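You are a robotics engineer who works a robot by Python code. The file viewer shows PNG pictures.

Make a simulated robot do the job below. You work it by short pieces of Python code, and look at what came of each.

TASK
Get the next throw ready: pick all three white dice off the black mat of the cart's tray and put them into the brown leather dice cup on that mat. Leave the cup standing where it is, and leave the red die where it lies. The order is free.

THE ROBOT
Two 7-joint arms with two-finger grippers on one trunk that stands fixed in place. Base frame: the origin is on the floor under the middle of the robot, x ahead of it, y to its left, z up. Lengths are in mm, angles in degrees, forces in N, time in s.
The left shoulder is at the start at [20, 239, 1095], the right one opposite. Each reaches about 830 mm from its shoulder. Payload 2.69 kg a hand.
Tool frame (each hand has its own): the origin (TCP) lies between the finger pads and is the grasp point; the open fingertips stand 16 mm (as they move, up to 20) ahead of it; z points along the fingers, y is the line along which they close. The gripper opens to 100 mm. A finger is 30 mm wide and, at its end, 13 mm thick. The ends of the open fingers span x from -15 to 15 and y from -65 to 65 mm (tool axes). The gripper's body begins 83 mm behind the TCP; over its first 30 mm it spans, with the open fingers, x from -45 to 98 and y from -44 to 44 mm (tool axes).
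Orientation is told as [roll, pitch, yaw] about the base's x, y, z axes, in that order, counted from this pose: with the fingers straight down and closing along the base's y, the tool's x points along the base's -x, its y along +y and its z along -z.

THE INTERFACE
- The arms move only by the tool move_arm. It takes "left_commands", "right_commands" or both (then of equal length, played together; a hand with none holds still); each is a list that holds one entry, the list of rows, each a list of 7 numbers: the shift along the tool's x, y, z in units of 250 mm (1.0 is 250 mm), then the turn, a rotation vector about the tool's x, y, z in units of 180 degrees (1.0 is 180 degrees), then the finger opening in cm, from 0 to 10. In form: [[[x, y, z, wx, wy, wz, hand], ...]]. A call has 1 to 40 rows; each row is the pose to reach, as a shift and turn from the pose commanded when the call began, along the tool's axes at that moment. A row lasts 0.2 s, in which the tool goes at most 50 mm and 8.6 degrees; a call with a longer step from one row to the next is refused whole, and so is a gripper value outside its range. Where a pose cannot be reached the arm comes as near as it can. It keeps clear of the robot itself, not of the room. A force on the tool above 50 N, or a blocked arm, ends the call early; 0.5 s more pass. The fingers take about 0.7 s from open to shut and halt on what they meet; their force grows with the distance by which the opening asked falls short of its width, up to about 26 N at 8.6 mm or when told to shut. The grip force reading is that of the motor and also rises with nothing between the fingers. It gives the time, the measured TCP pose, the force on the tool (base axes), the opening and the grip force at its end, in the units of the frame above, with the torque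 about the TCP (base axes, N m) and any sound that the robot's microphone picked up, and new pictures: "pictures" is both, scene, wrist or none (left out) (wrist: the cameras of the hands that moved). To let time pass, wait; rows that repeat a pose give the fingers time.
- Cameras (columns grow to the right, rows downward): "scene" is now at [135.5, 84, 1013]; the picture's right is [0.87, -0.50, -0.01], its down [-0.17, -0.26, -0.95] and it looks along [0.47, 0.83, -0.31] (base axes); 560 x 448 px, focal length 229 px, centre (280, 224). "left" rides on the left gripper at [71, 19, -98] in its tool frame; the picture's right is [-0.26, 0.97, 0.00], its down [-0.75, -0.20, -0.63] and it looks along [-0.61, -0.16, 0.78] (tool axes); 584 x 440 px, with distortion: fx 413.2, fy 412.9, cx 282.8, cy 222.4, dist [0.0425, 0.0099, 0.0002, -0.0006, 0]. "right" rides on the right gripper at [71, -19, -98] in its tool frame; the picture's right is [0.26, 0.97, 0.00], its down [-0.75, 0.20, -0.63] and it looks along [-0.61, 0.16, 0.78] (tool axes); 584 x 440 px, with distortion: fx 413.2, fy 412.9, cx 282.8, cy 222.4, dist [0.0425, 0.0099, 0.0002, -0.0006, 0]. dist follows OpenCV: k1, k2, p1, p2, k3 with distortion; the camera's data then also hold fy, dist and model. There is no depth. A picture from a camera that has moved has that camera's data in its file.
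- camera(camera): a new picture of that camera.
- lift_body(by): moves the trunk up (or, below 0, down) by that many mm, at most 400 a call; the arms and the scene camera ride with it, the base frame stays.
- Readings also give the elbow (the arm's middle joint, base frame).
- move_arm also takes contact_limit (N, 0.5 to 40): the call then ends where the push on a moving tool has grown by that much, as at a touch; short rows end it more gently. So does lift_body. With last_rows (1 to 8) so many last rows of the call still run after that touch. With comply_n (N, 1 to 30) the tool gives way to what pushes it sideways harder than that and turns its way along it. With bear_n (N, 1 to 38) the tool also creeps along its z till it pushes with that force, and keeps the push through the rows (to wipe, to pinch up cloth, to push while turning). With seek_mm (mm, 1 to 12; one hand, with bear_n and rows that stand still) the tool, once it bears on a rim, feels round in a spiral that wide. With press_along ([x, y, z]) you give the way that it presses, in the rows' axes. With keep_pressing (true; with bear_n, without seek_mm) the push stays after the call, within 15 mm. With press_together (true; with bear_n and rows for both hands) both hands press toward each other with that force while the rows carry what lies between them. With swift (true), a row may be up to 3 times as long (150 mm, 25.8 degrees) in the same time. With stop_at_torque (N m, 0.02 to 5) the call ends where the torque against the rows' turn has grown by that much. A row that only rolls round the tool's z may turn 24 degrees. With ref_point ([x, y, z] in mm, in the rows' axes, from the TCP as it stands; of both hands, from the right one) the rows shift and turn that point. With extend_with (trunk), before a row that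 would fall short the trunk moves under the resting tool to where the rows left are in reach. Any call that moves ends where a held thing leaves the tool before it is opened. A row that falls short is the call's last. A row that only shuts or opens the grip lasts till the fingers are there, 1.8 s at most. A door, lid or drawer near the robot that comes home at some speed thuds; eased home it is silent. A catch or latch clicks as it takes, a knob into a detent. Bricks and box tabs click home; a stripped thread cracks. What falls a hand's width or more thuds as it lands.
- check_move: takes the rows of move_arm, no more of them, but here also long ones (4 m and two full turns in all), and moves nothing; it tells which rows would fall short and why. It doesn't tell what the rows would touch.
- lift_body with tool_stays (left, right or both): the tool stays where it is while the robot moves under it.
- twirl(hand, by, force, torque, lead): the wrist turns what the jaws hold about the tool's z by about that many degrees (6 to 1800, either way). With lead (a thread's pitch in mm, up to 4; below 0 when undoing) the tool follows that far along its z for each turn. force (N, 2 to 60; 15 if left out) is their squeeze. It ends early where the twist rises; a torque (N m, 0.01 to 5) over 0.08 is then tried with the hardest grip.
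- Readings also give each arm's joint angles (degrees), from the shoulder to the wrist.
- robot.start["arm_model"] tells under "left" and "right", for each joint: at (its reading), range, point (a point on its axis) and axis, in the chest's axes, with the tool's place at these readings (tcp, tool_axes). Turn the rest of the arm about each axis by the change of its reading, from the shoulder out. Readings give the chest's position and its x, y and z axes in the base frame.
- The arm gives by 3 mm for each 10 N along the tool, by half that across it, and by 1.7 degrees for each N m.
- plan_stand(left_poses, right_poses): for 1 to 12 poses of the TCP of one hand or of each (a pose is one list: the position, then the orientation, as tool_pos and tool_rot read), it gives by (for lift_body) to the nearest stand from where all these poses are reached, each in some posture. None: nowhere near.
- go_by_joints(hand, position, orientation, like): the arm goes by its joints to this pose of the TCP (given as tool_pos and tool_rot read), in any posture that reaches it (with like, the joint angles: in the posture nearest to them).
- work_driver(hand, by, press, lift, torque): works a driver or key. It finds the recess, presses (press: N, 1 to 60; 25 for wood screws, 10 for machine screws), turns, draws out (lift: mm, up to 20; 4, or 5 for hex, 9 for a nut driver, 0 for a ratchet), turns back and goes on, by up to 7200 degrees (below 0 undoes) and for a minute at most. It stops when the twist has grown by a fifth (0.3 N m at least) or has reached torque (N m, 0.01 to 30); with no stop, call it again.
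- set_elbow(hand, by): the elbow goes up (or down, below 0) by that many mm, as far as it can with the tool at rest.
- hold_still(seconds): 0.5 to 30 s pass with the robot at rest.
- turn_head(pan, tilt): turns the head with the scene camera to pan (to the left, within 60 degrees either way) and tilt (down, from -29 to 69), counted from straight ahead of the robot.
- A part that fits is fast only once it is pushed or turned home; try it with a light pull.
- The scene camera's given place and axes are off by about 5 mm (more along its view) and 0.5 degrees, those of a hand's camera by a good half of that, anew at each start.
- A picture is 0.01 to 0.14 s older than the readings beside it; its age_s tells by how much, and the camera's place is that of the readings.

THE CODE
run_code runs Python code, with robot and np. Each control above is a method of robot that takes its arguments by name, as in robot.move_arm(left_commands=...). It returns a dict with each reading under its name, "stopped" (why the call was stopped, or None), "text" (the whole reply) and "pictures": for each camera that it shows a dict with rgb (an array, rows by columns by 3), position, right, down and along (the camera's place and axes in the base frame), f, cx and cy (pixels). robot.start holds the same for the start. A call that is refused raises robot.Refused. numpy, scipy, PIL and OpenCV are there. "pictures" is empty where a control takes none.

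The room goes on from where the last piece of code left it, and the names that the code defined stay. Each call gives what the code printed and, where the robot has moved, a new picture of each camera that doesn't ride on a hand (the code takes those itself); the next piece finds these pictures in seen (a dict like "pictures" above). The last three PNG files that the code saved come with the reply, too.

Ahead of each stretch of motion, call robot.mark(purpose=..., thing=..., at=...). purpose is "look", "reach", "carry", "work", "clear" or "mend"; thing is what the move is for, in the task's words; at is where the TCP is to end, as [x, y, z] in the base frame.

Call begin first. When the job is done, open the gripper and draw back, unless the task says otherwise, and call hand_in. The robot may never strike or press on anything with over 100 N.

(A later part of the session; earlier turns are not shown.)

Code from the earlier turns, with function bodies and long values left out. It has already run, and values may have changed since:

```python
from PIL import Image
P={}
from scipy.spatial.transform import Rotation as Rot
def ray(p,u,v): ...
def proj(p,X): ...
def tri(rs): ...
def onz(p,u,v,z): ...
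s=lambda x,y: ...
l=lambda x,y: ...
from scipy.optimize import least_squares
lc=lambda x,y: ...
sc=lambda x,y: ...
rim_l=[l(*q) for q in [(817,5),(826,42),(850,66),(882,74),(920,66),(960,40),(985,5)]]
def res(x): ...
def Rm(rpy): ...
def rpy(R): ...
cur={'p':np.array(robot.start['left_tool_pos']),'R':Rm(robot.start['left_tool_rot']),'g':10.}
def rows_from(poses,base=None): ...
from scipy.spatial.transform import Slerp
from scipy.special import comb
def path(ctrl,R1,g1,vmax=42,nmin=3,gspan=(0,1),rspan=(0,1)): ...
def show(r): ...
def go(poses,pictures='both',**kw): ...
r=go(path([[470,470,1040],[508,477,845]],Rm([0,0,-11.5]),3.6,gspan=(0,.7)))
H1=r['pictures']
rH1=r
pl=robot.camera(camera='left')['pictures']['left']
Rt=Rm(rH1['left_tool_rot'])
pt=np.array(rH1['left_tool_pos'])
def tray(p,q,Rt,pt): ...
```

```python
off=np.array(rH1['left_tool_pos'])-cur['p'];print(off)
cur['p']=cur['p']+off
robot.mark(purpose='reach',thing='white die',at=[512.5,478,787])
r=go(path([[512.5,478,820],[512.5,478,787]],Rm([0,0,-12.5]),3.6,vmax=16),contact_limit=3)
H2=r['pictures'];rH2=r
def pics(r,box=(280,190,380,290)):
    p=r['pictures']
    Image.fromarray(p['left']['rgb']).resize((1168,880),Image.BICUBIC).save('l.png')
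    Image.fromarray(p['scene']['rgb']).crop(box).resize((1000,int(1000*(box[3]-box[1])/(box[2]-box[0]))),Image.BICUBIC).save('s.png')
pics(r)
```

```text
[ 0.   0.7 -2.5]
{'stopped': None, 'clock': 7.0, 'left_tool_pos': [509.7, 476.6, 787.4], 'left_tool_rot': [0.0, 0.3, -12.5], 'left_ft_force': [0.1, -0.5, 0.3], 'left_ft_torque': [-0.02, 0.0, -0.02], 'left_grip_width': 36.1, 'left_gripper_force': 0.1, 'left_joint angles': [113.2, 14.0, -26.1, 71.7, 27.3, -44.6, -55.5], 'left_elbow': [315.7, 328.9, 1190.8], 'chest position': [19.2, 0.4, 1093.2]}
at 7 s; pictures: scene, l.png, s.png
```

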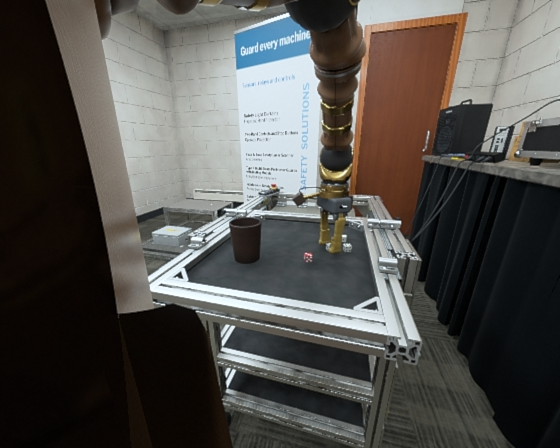

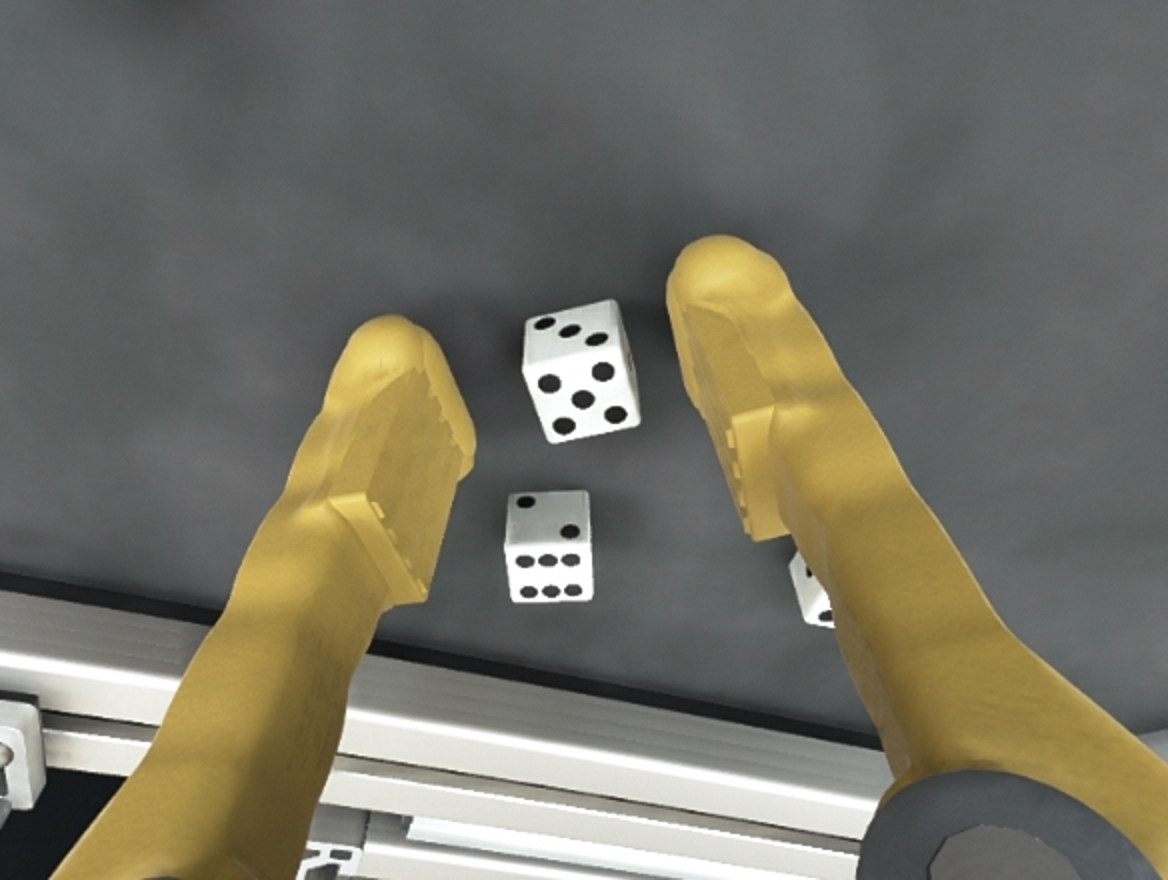

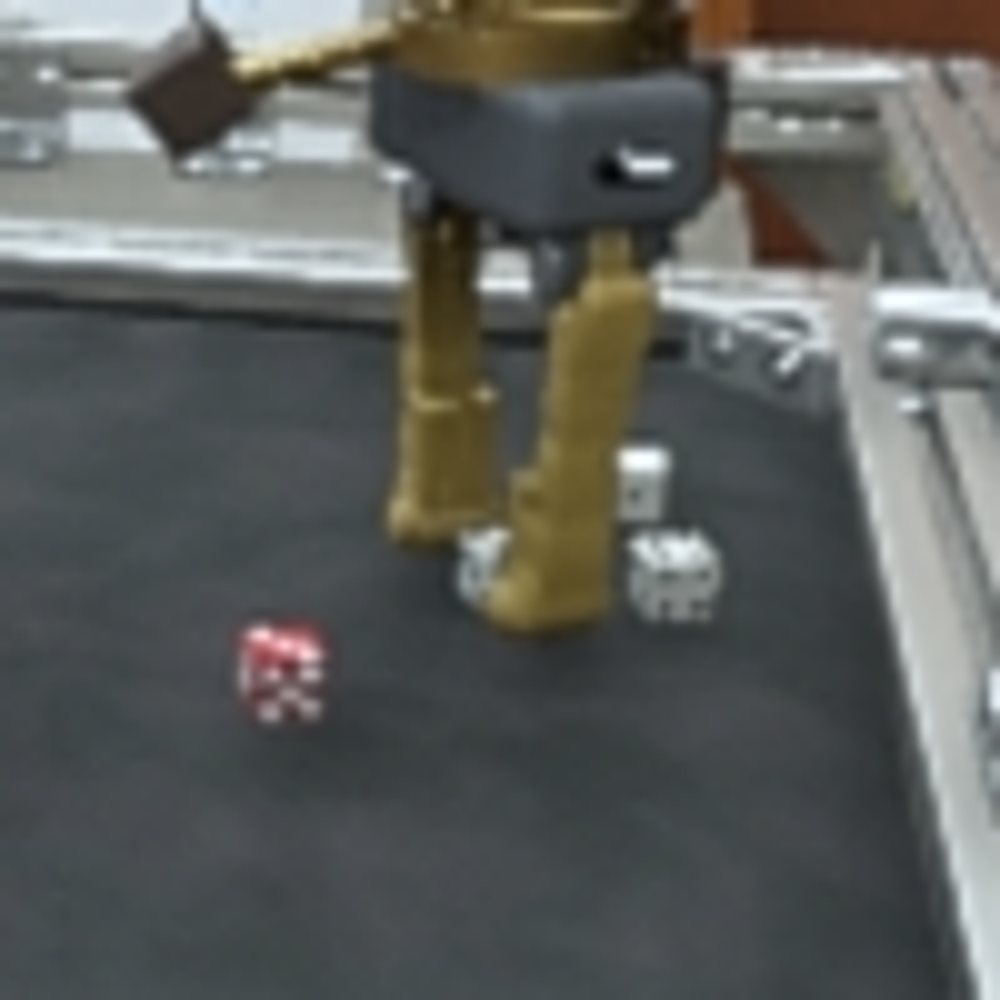

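```python
p2=H2['left']
Rt=Rm(rH2['left_tool_rot']);pt=np.array(rH2['left_tool_pos'])
for n,c,a,b in [('A',(583,399),(581.5,257),(412,662)),('B',(549.5,576),(552.5,412.5),(289,865))]:
    X,e=tri([ray(p2,*l(*c)),ray(pl,*l(*a)),ray(P['left'],*lc(*b))])
    print(n,X,e,Rt.T@(X-pt),tri([ray(p2,*l(*c)),ray(pl,*l(*a))]))
for z in (778,780,782,784):
    X=np.array([onz(p2,*l(*q),z) for q in [(549,383),(603,371),(615.5,414),(564,426)]]); e=np.roll(X,-1,0)-X
    print(z,X.mean(0),np.linalg.norm(e,axis=1).mean())
print(proj(H2['scene'],[pt+Rt@[0,-25,19],pt+Rt@[0,25,19],[512.5,477,774]])-[280,190])
```

```text
A [511.6 477.3 782.8] [0.6, 0.5, 1.1] [-1.8  1.1  4.6] (array([511.9, 477.3, 783.5]), [0.1, 0.1])
B [544.9 453.6 782.8] [0.3, 0.4, 0.7] [-39.4 -14.8   4.4] (array([545.6, 453.4, 782.5]), [0.1, 0.1])
778 [515.5 475.6 778. ] 8.81669784888997
780 [514.2 476.3 780. ] 8.654626197255972
782 [512.9 476.9 782. ] 8.492554545621962
784 [511.6 477.5 784. ] 8.330482893987954
[[58.  64. ]
 [47.9 56.1]
 [53.7 57.5]]
at 7 s; pictures: none, as the robot has not moved
```

```python
robot.mark(purpose='reach',thing='white die',at=[510,477,787])
r=go([(cur['p'],cur['R'],0.9)])
H3=r['pictures'];rH3=r;pics(r)
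ps=H3['scene']
known=[([511.8,477.3,775],s(951,386)),([545,453.6,775],s(1037,389))]
dpx=np.mean([proj(P['scene'],X)[0]-q for X,q in known],0);print(dpx)
rim_s2=[sc(*q)+dpx for q in [(165,305),(220,345),(350,362),(520,345),(620,305),(650,265),(590,225),(450,210),(300,230),(200,266)]]
def res(x):
    o=[]
    for p,pts in((P['scene'],rim_s2),(P['left'],rim_l)):
        for q in pts:o.append(np.linalg.norm(onz(p,*q,x[2])[:2]-x[:2])-x[3])
    return o
f=least_squares(res,[330,570,870,38]);print(f.x,f.fun)
for q in [(245,885),(420,942),(635,860)]: print(onz(P['scene'],*(sc(*q)+dpx),767))
print('C',onz(P['left'],*lc(610,967.5),783),'A',onz(P['left'],*lc(412,662),783),'B',onz(P['left'],*lc(289,865),783))
```

```text
{'stopped': None, 'clock': 7.8, 'left_tool_pos': [510.4, 475.2, 788.1], 'left_tool_rot': [0.1, 0.1, -12.5], 'left_ft_force': [1.0, 0.4, 0.0], 'left_mean force': [-0.08, -0.23, 0.11], 'left_ft_torque': [0.0, -0.01, 0.0], 'left_grip_width': 15.9, 'left_gripper_force': 17.2, 'left_joint angles': [113.3, 14.1, -26.0, 71.7, 27.3, -44.6, -55.7], 'left_elbow': [317.9, 329.6, 1192.8], 'chest position': [19.2, 0.4, 1093.2]}
[3.4 0.6]
[314.7 542.3 856.9  33.7] [ 0.2  0.6  0.5 -0.4 -1.5 -0.2  0.9  1.1 -1.4 -1.3  0.9  0.4 -0.2 -0.6
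 -0.5  0.6  0.7]
[286.7 551.  767. ]
[301.8 521.4 767. ]
[338.7 528.4 767. ]
C [578.6 502.8 783. ] A [510.2 477.5 783. ] B [543.9 453.5 783. ]
at 8 s; pictures: scene, l.png, s.png
```

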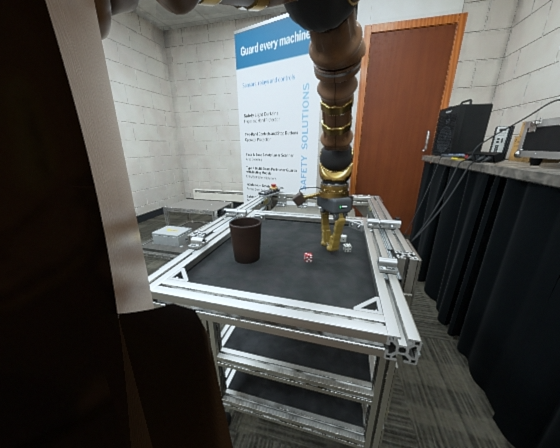

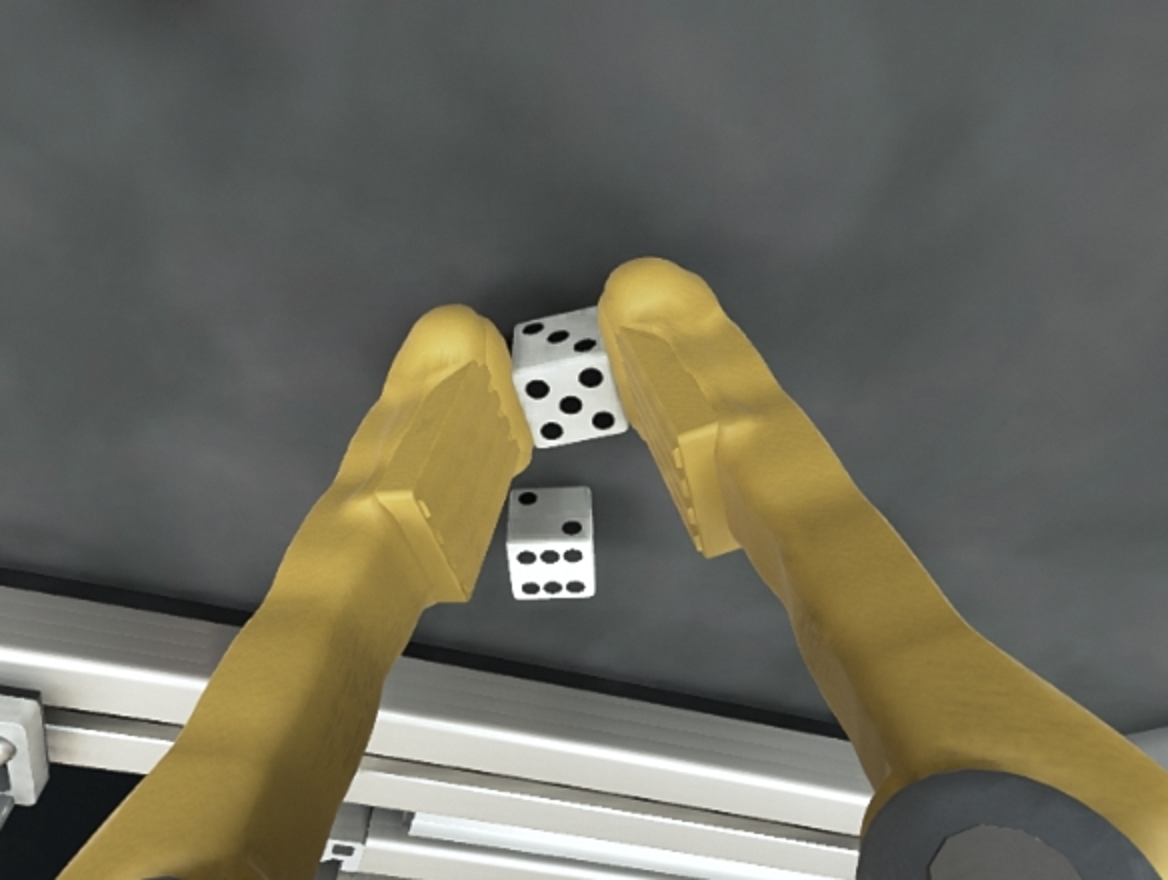

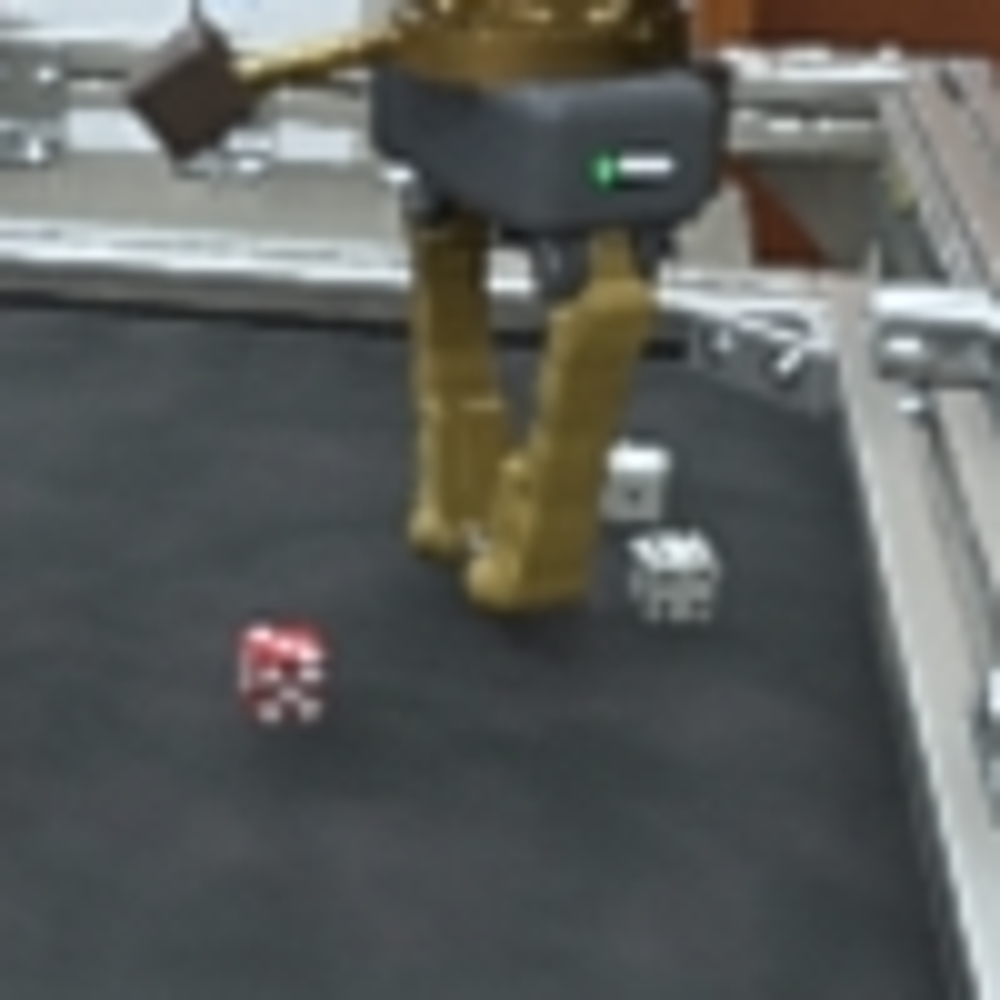

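```python
cur['p']=np.array([511,476.3,787.7])
robot.mark(purpose='carry',thing='white die',at=[315,542,850])
r=go(path([[511,476,890],[410,511,935],[315.5,542,902]],Rm([0,0,-18]),0.9))
H4=r['pictures'];rH4=r;pics(r,(195,170,295,270))
```

```text
{'stopped': None, 'clock': 10.4, 'left_tool_pos': [316.3, 541.3, 903.4], 'left_tool_rot': [-0.1, -0.2, -17.7], 'left_ft_force': [0.3, 0.0, 0.0], 'left_ft_torque': [0.0, 0.01, 0.02], 'left_grip_width': 15.9, 'left_gripper_force': 17.0, 'left_joint angles': [148.9, 20.6, -45.1, 108.8, 16.8, -35.8, -79.5], 'left_elbow': [189.1, 372.4, 1336.4], 'chest position': [18.3, 0.5, 1095.9]}
at 10 s; pictures: scene, l.png, s.png
```

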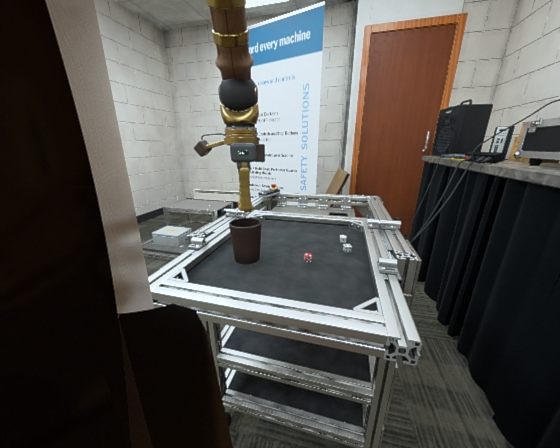

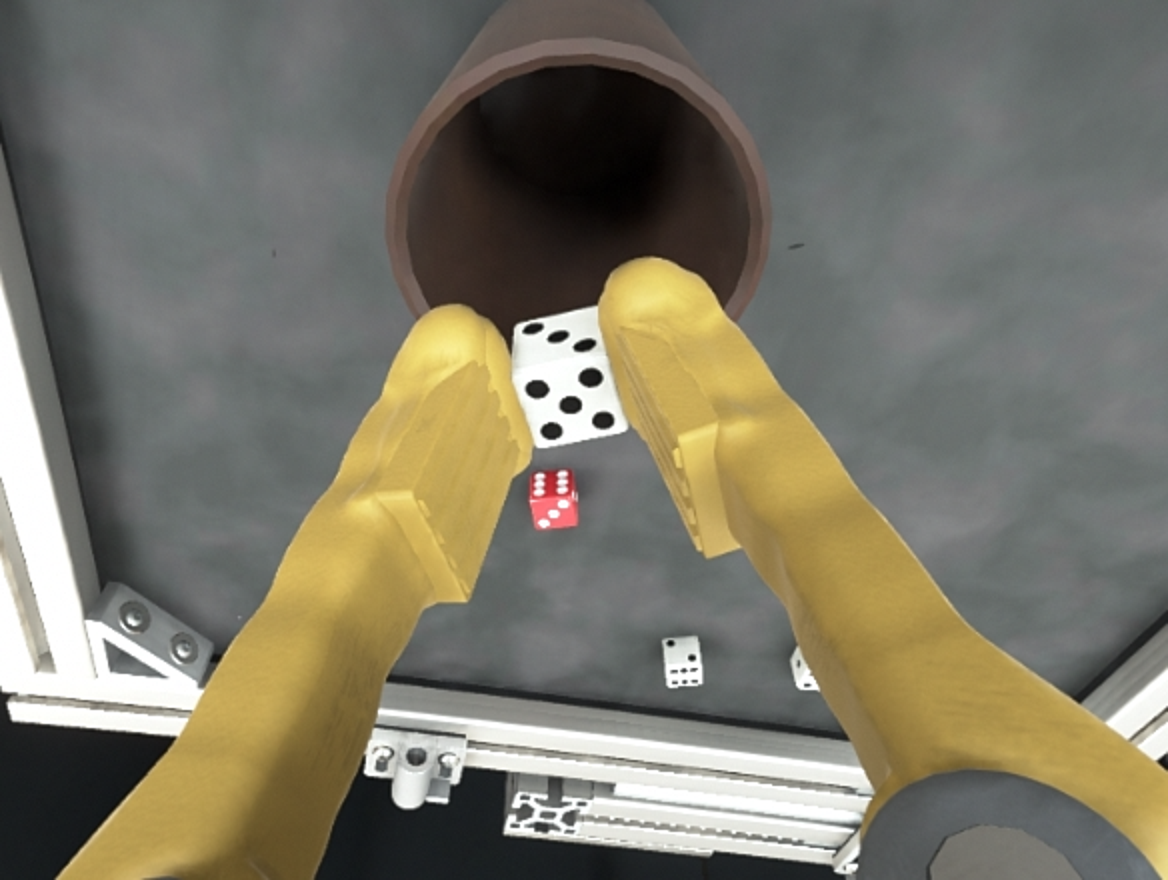

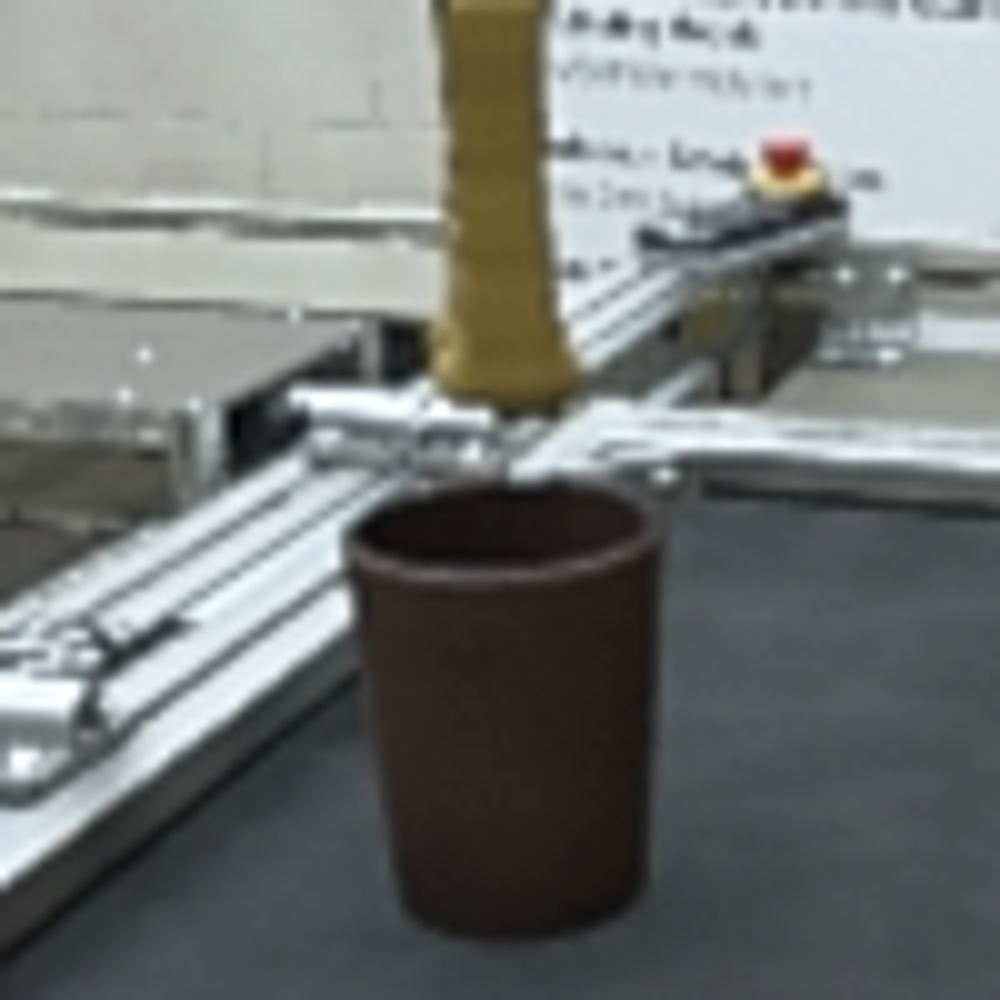

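```python
p4=H4['left']
outer=[l(*q) for q in [(386,220),(400,150),(440,88),(500,51),(580,38),(660,53),(725,97),(762,160),(772,220),(760,280),(740,318),(412,312),(394,270)]]
inner=[l(*q) for q in [(407,225),(419,165),(460,107),(520,73),(585,64),(650,78),(705,115),(741,170),(750,225),(740,280),(424,298)]]
outer0=[l(*q) for q in [(810,5),(820,42),(845,69),(882,79),(922,70),(964,44),(990,5)]]
def circ(p,pts,z):
    X=np.array([onz(p,*q,z)[:2] for q in pts]);f=least_squares(lambda x:np.linalg.norm(X-x[:2],axis=1)-x[2],[315,542,33]);return f.x,round(np.abs(f.fun).max(),1)
for z in (852,857,862): print(z,circ(p4,outer,z),circ(p4,inner,z),circ(P['left'],outer0,z))
Rt=Rm(rH4['left_tool_rot']);pt=np.array(rH4['left_tool_pos'])
for q in [(395,358),(378,405),(335,480),(280,560),(262,605),(175,738),(715,295),(760,350),(820,430),(890,520),(965,622)]:
    o,d=tray(p4,l(*q),Rt,pt);print(q,[o+d*(x-o[0])/d[0] for x in (13,9)])
```

```text
852 (array([316.2, 544.3,  37.1]), np.float64(0.5)) (array([316.4, 544.2,  33.1]), np.float64(0.2)) (array([313.5, 544.3,  38.1]), np.float64(0.9))
857 (array([314.1, 545.6,  35.8]), np.float64(0.5)) (array([314.3, 545.4,  32. ]), np.float64(0.2)) (array([312.3, 542.9,  37.6]), np.float64(0.9))
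862 (array([312.1, 546.8,  34.6]), np.float64(0.5)) (array([312.2, 546.6,  30.9]), np.float64(0.2)) (array([311. , 541.4,  37.1]), np.float64(0.9))
(395, 358) [array([ 13. , -22.4,   4.2]), array([  9. , -25.2,  11.3])]
(378, 405) [array([ 13. , -22.9,  -7.2]), array([  9. , -25.8,  -1. ])]
(335, 480) [array([ 13. , -25.8, -21.8]), array([  9. , -28.9, -16.5])]
(280, 560) [array([ 13. , -29.5, -34.1]), array([  9. , -32.8, -29.7])]
(262, 605) [array([ 13. , -29.7, -40.5]), array([  9. , -33. , -36.5])]
(175, 738) [array([ 13. , -33.7, -55.1]), array([  9. , -37.3, -52.2])]
(715, 295) [array([13. , 24.3,  1. ]), array([ 9. , 24.7,  7.9])]
(760, 350) [array([ 13. ,  27.6, -14. ]), array([ 9. , 28.2, -8.2])]
(820, 430) [array([ 13. ,  30.7, -30.6]), array([  9. ,  31.5, -25.9])]
(890, 520) [array([ 13. ,  33.5, -44.6]), array([  9. ,  34.5, -40.9])]
(965, 622) [array([ 13. ,  35.6, -56.4]), array([  9. ,  36.7, -53.5])]
at 10 s; pictures: none, as the robot has not moved
```

```python
cur['p']=np.array([316,541.6,902.7])
CUP=np.array([315.5,545.2,858])
robot.mark(purpose='carry',thing='white die',at=list(CUP))
r=go(path([[315.5,545.2,885],CUP],cur['R'],0.9,vmax=18))
print(np.array(r['left_tool_pos'])-CUP)
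if not r['stopped'] and np.linalg.norm((np.array(r['left_tool_pos'])-CUP)[:2])<3:
    robot.mark(purpose='clear',thing='white die',at=list(CUP))
    r=go([(cur['p'],cur['R'],2.2)]);print(r['text'])
H5=r['pictures'];rH5=r;pics(r,(195,170,295,270))
```

```text
{'stopped': None, 'clock': 11.6, 'left_tool_pos': [314.2, 546.2, 857.5], 'left_tool_rot': [-0.1, -0.2, -17.7], 'left_ft_force': [1.1, -1.1, -1.0], 'left_ft_torque': [0.01, 0.0, -0.01], 'left_grip_width': 15.9, 'left_gripper_force': 17.0, 'left_joint angles': [144.1, 25.9, -42.0, 107.6, 16.9, -30.2, -80.0], 'left_elbow': [203.7, 395.6, 1311.9], 'chest position': [18.4, 0.4, 1095.9]}
[-1.3  1.  -0.5]
{'stopped': None, 'clock': 12.1, 'left_tool_pos': [314.1, 545.7, 857.1], 'left_tool_rot': [-0.2, -0.1, -17.7], 'left_ft_force': [-0.2, 0.6, -0.1], 'left_mean force': [-0.14, -0.12, -0.29], 'left_ft_torque': [-0.04, 0.01, 0.02], 'left_grip_width': 21.5, 'left_gripper_force': 0.0, 'left_joint angles': [144.1, 25.9, -42.0, 107.6, 16.9, -30.2, -80.0], 'left_elbow': [203.7, 395.6, 1311.9], 'chest position': [18.3, 0.4, 1095.9]}
clock: 12.1
left_tool_pos: [314.1, 545.7, 857.1]
left_tool_rot: [-0.2, -0.1, -17.7]
left_ft_force: [-0.2, 0.6, -0.1]
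left_mean force: [-0.14, -0.12, -0.29]
left_ft_torque: [-0.04, 0.01, 0.02]
left_grip_width: 21.5
left_gripper_force: 0.0
left_joint angles: [144.1, 25.9, -42.0, 107.6, 16.9, -30.2, -80.0]
left_elbow: [203.7, 395.6, 1311.9]
right_tool_pos: [364.6, 23.4, 1099.7]
right_tool_rot: [-0.2, 0.1, 0.0]
right_ft_force: [0.0, 0.9, -0.6]
right_mean force: [-0.04, -0.17, -0.05]
right_ft_torque: [0.02, -0.01, 0.02]
right_grip_width: 99.7
right_gripper_force: 0.1
right_joint angles: [128.7, 10.1, 84.2, 93.6, 127.1, 89.6, -98.7]
right_elbow: [272.9, -267.5, 1294.9]
left joints allow a turn about the tool's z of: [150.0, -290.0]
trunk travel left (down, up): [-322.0, 368.0]
chest position: [18.3, 0.4, 1095.9]
chest axes: [[0.9999, -0.0001, -0.0172], [0.0001, 1.0, -0.0001], [0.0172, 0.0001, 0.9999]]
head pan, tilt: [60.2, 17.7]
at 12 s; pictures: scene, l.png, s.png
```

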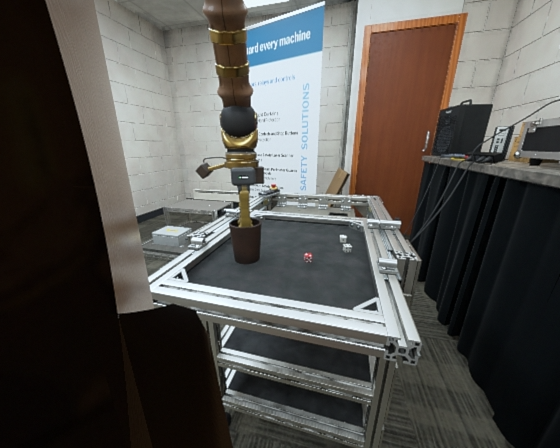

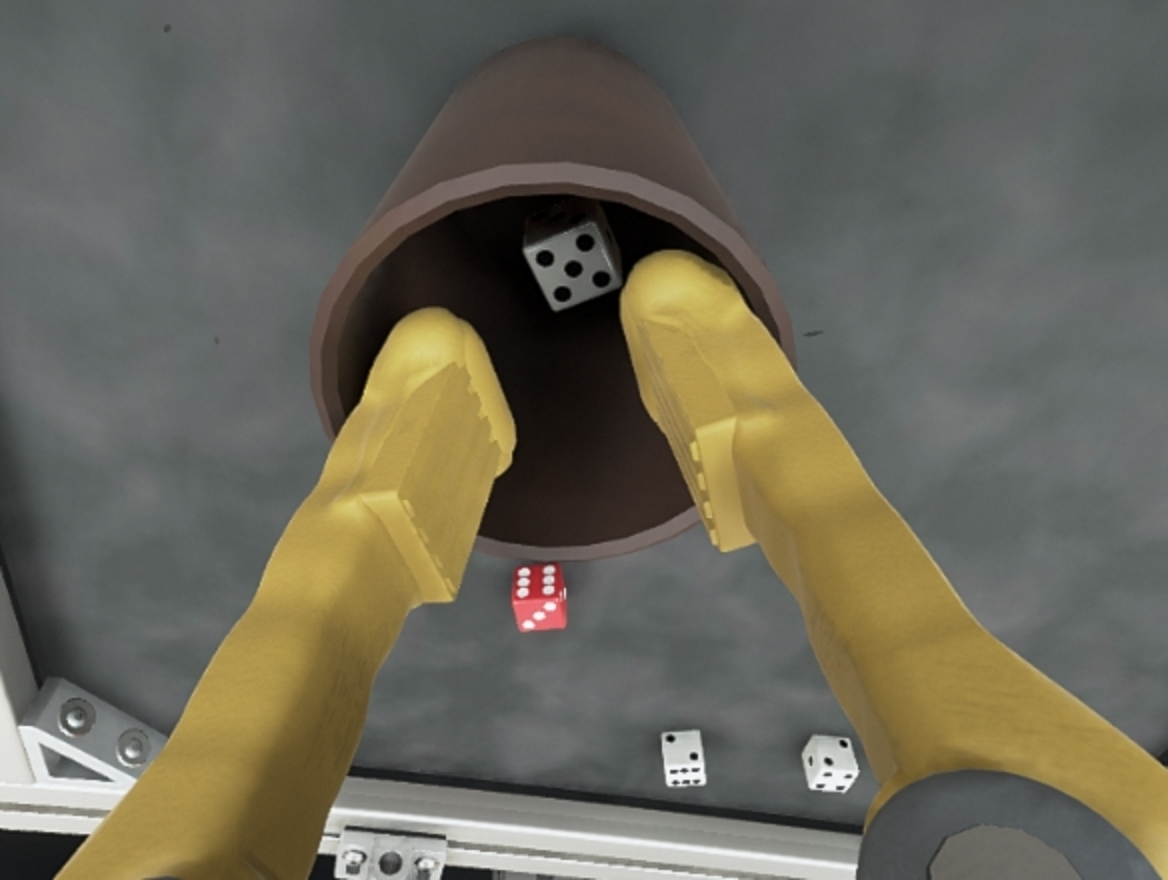

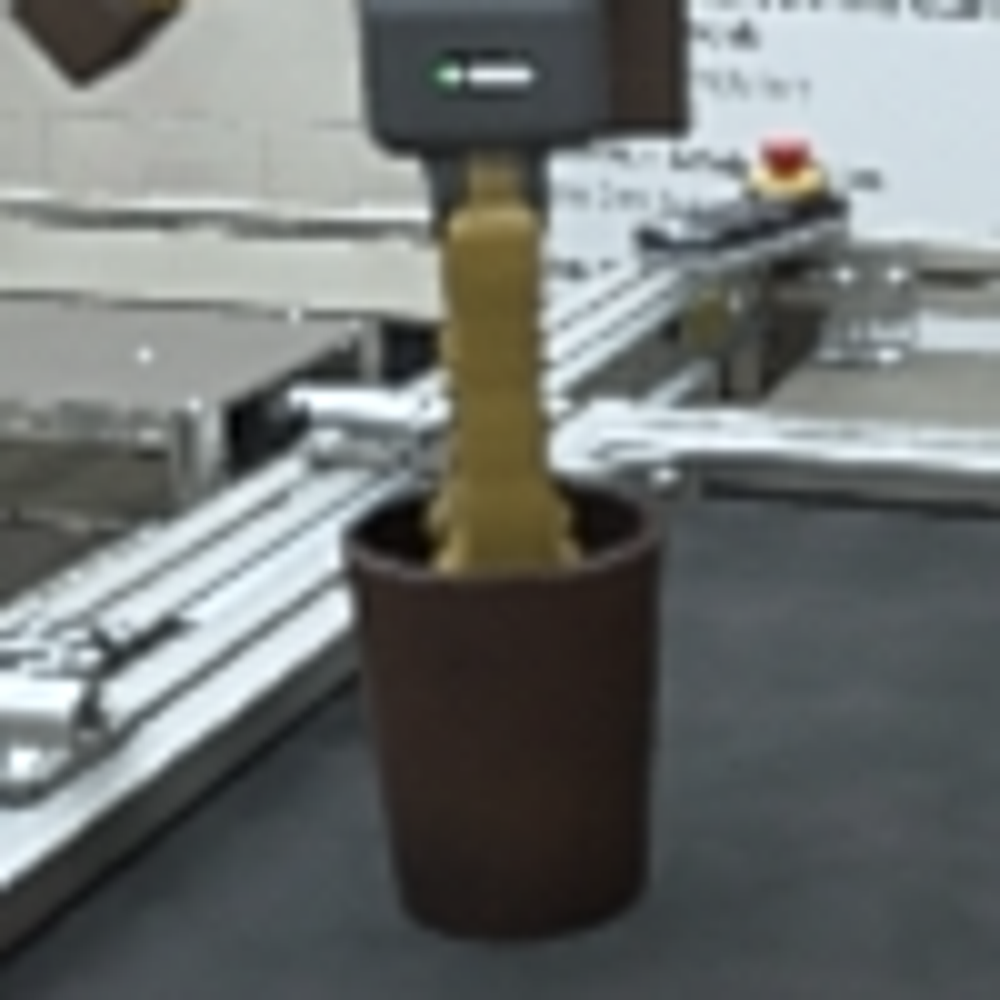

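```python
p5=robot.camera(camera='left')['pictures']['left']
def gam(a,g=.5): return (255*(a/255.)**g).astype(np.uint8)
Image.fromarray(gam(p5['rgb'])).resize((1168,880),Image.BICUBIC).save('l.png')
Image.fromarray(p5['rgb']).crop((320,350,440,410)).resize((1200,600),Image.BICUBIC).save('c.png')
outer5=[l(*q) for q in [(310,370),(322,295),(370,225),(450,180),(560,162),(660,186),(735,232),(785,305),(330,438),(500,557),(570,561),(640,549)]]
for z in (850,854,858): print(z,circ(p4,outer,z),circ(p5,outer5,z))
```

```text
850 (array([317. , 543.8,  37.6]), np.float64(0.5)) (array([317.4, 541.9,  37.9]), np.float64(0.3))
854 (array([315.4, 544.8,  36.6]), np.float64(0.5)) (array([315. , 543.6,  36.5]), np.float64(0.3))
858 (array([313.7, 545.8,  35.6]), np.float64(0.5)) (array([312.6, 545.2,  35. ]), np.float64(0.2))
at 12 s; pictures: l.png, c.png
```

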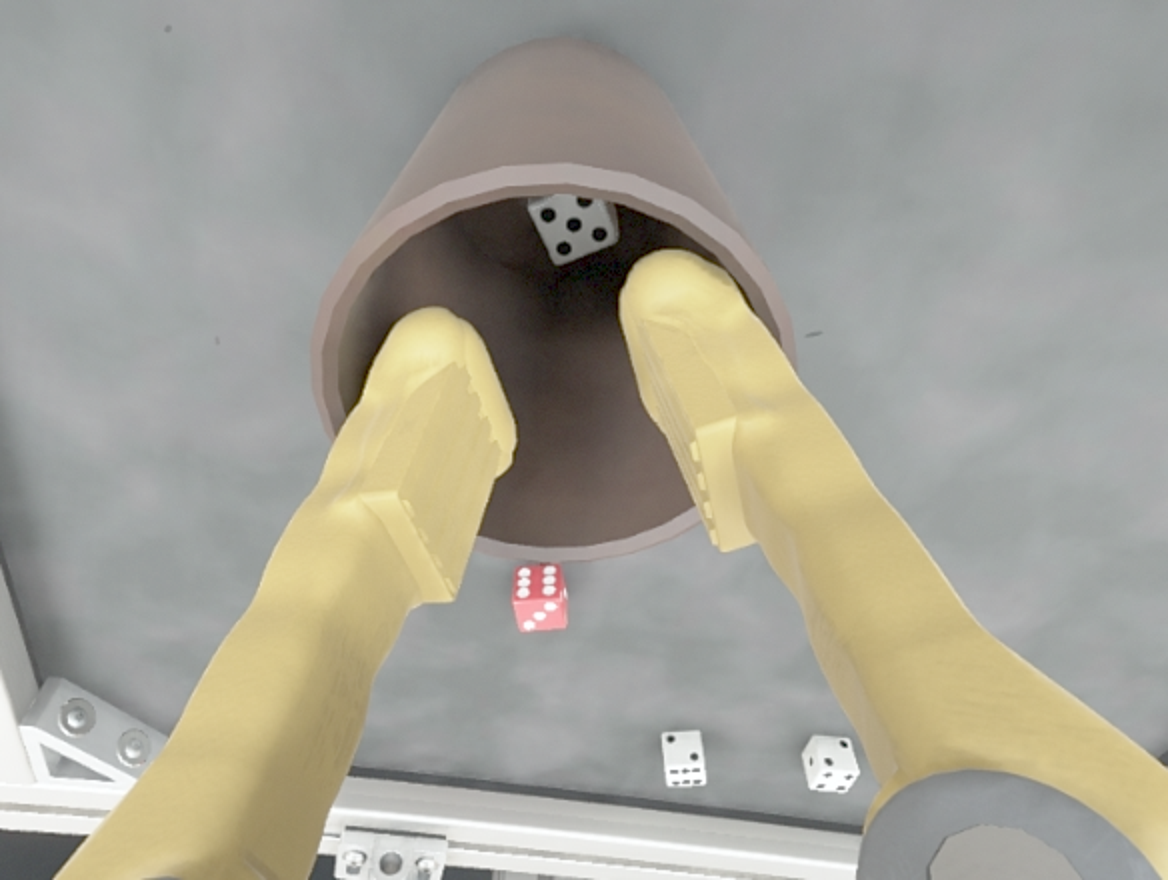

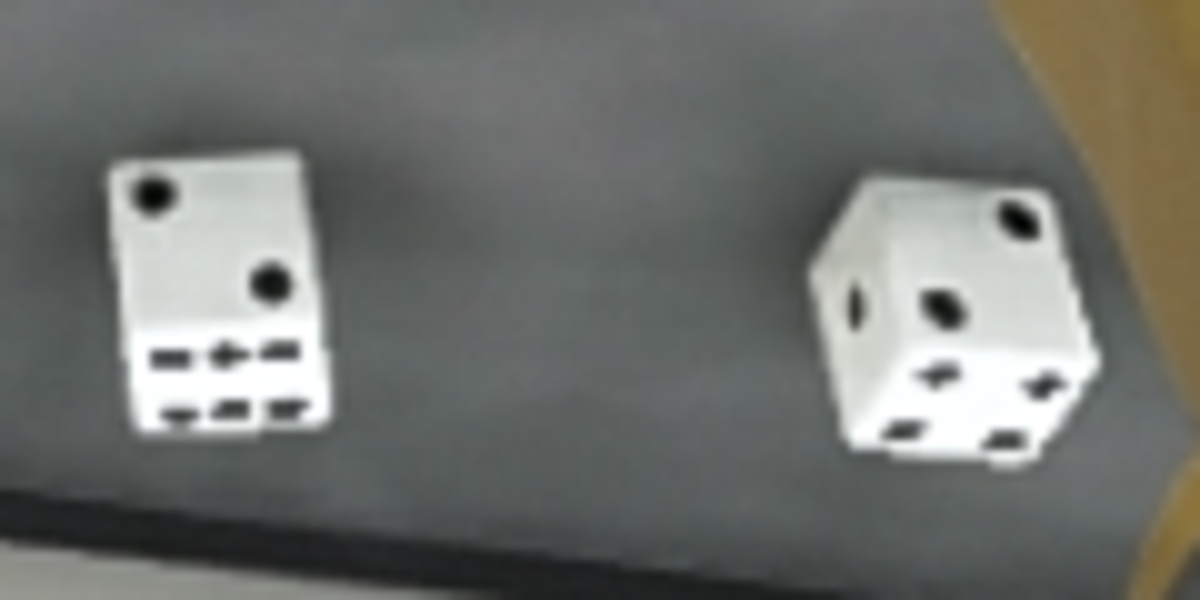

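```python
def bez(C,n=200):
    C=np.array(C,float);k=len(C)-1;t=np.linspace(0,1,n)
    return sum(comb(k,i)*(t**i*(1-t)**(k-i))[:,None]*C[i] for i in range(k+1))
def hop(p1,R1,g1,up,down,zc0,zc1,n=18,gspan=(.2,.7)):
    """straight up, an arc, straight down: one flowing move"""
    p0=cur['p'];p1=np.array(p1,float);a=p0+[0,0,up];b=p1+[0,0,down]
    B=np.vstack([bez([p0,a],20),bez([a,[a[0],a[1],zc0],[b[0],b[1],zc1],b])[1:],bez([b,p1],20)[1:]])
    L=np.r_[0,np.cumsum(np.linalg.norm(np.diff(B,axis=0),axis=1))]
    u=np.arange(1,n+1)/n;e=.5*u*u*(3-2*u)+.5*u**3*(10-15*u+6*u*u);S=e*L[-1]
    pts=np.stack([np.interp(S,L,B[:,j]) for j in range(3)],1)
    u0=np.interp(up*.7,S,u);u1=np.interp(L[-1]-down*.8,S,u)
    er=np.clip((u-u0)/(u1-u0),0,1);eg=np.clip((e-gspan[0])/(gspan[1]-gspan[0]),0,1)
    sl=Slerp([0,1],Rot.from_matrix([cur['R'],R1]))
    return [(pts[i],sl(er[i]).as_matrix(),cur['g']+(g1-cur['g'])*eg[i]) for i in range(n)]
cc=lambda x,y:(320+(x+.5)/10-.5,350+(y+.5)/10-.5)
print('B',tri([ray(p5,*cc(229,383)),ray(P['left'],*lc(289,865))]),'C',tri([ray(p5,*cc(972,407)),ray(P['left'],*lc(610,967.5))]))
X=np.array([onz(p5,*cc(*q),783) for q in [(938,375),(1042,386),(1004,440),(902,430)]]);e=np.roll(X,-1,0)-X;print(X.mean(0),np.degrees(np.arctan2(e[:,1],e[:,0]))%90)
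GB=[545.8,454.2,789]
ps_=hop(GB,Rm([0,0,-24.8]),3.6,28,28,935,900,n=17)
for q in ps_:print(q[0],rpy(q[1]),round(q[2],1))
robot.mark(purpose='reach',thing='second white die',at=GB)
r=go(ps_);H6=r['pictures'];rH6=r;pics(r,(295,190,395,290))
```

```text
B (array([546.7, 453.9, 779.5]), [0.3, 0.3]) C (array([581.4, 503.5, 779.7]), [0.2, 0.2])
[575.7 505.1 783. ] [47.7 48.1 48.3 48.6]
[315.5 545.2 860.1] [  0.   0. -18.] 2.2
[315.5 545.2 867. ] [  0.   0. -18.] 2.2
[315.5 545.2 879.6] [  0.    0.  -18.1] 2.2
[320.  543.4 896.5] [  0.    0.  -18.7] 2.2
[340.  535.5 905.7] [  0.    0.  -19.3] 2.2
[366.  525.2 908.4] [  0.    0.  -19.9] 2.4
[395.5 513.6 906.9] [  0.    0.  -20.5] 2.6
[426.6 501.3 901.9] [  0.    0.  -21.2] 2.9
[457.8 489.  893.6] [  0.    0.  -21.8] 3.2
[487.4 477.3 882.1] [  0.    0.  -22.4] 3.5
[513.4 467.  867.2] [  0.   0. -23.] 3.6
[533.4 459.1 849.1] [  0.    0.  -23.6] 3.6
[544.2 454.8 828.8] [  0.    0.  -24.2] 3.6
[545.8 454.2 810.6] [  0.    0.  -24.8] 3.6
[545.8 454.2 798. ] [  0.    0.  -24.8] 3.6
[545.8 454.2 791.1] [  0.    0.  -24.8] 3.6
[545.8 454.2 789. ] [  0.    0.  -24.8] 3.6
{'stopped': None, 'clock': 16.3, 'left_tool_pos': [544.4, 454.7, 788.3], 'left_tool_rot': [-0.4, 0.3, -25.0], 'left_ft_force': [-0.5, -0.4, -0.4], 'left_ft_torque': [-0.01, -0.03, -0.02], 'left_grip_width': 34.3, 'left_gripper_force': 0.1, 'left_joint angles': [109.6, 12.8, -23.4, 63.0, 24.4, -49.1, -61.3], 'left_elbow': [322.8, 319.4, 1173.4], 'chest position': [18.4, 0.4, 1095.6]}
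at 16 s; pictures: scene, l.png, s.png
```

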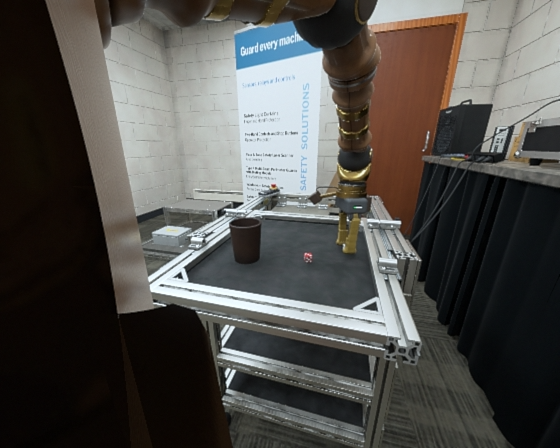

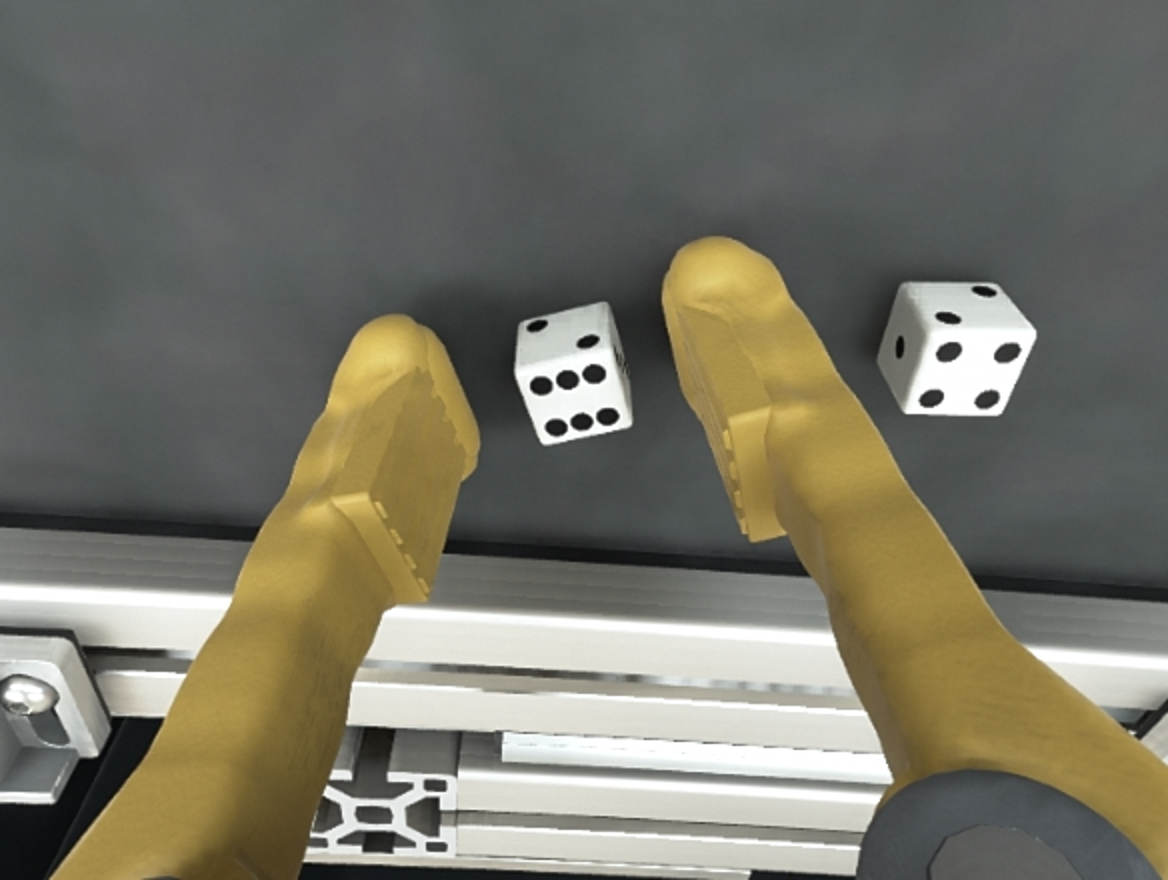

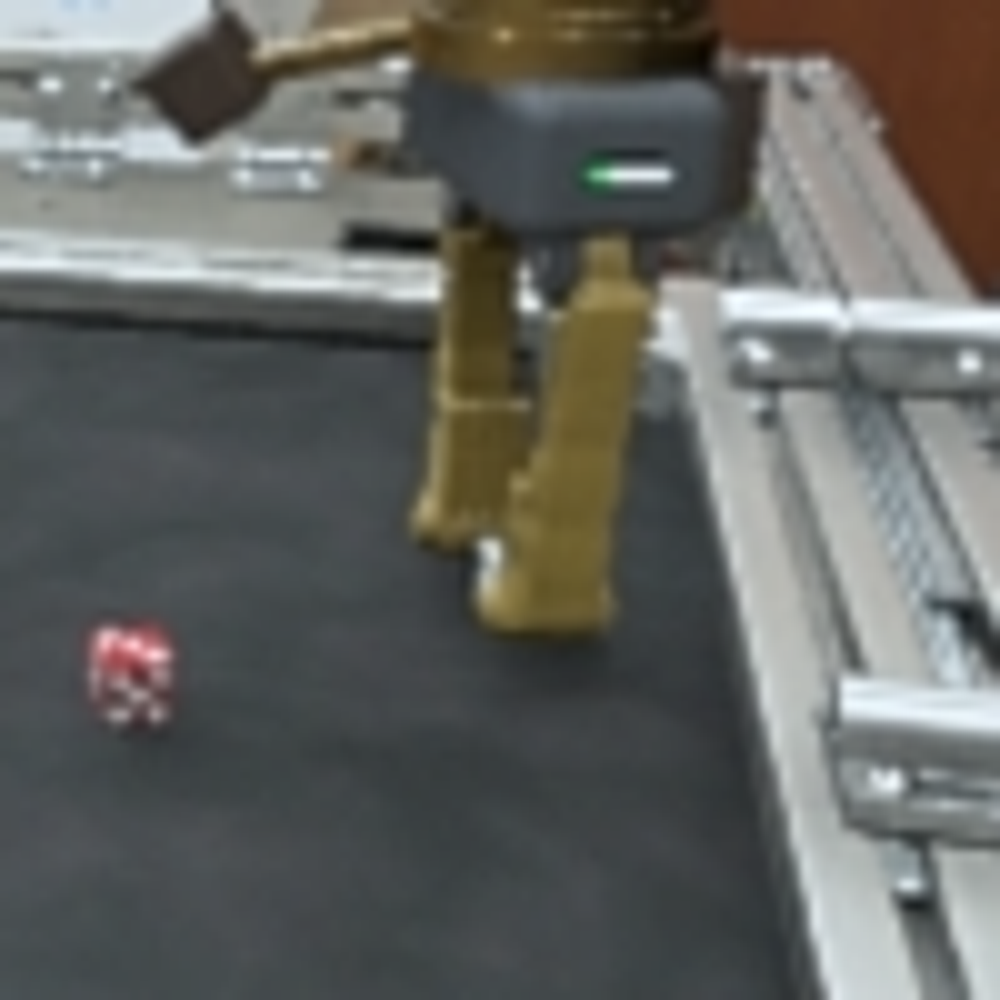

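```python
p6=H6['left']
X=np.array([onz(p6,*l(*q),783) for q in [(949,351.5),(1008.5,352),(987.5,399),(931,398)]]);e=np.roll(X,-1,0)-X;print('C',X.mean(0),np.linalg.norm(e,axis=1),np.degrees(np.arctan2(e[:,1],e[:,0]))%90, 'B',onz(p6,*l(575,400.5),783))
r=go([(cur['p'],cur['R'],0.9)],pictures='none')
assert 13<r['left_grip_width']<18
robot.mark(purpose='carry',thing='second white die',at=list(CUP))
r=go(hop([315.5,544.8,858.5],Rm([0,0,-5]),0.9,25,38,910,945,n=18))
H7=r['pictures'];rH7=r;pics(r,(195,170,295,270))
```

```text
C [581.9 502.6 783. ] [8.4 8.4 8.4 8.3] [49.4 48.2 48.9 48.3] B [548.2 455.  783. ]
{'stopped': None, 'clock': 18.2, 'left_tool_pos': [543.2, 453.4, 787.9], 'left_tool_rot': [-0.2, 0.2, -24.8], 'left_ft_force': [0.0, 0.3, 0.4], 'left_mean force': [-0.08, -0.3, 0.27], 'left_ft_torque': [-0.03, -0.01, 0.0], 'left_grip_width': 16.0, 'left_gripper_force': 15.3, 'left_joint angles': [109.6, 12.8, -23.5, 63.1, 24.4, -49.0, -61.1], 'left_elbow': [323.6, 322.6, 1174.0], 'chest position': [18.4, 0.3, 1095.6]}
{'stopped': None, 'clock': 22.2, 'left_tool_pos': [315.1, 546.2, 858.3], 'left_tool_rot': [-0.3, -0.1, -5.3], 'left_ft_force': [-0.3, 0.2, -0.1], 'left_ft_torque': [-0.01, 0.01, 0.01], 'left_grip_width': 16.0, 'left_gripper_force': 15.5, 'left_joint angles': [142.7, 24.3, -43.2, 107.5, 21.8, -31.2, -71.5], 'left_elbow': [211.2, 390.0, 1309.9], 'chest position': [19.9, -0.1, 1094.8]}
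at 22 s; pictures: scene, l.png, s.png
```

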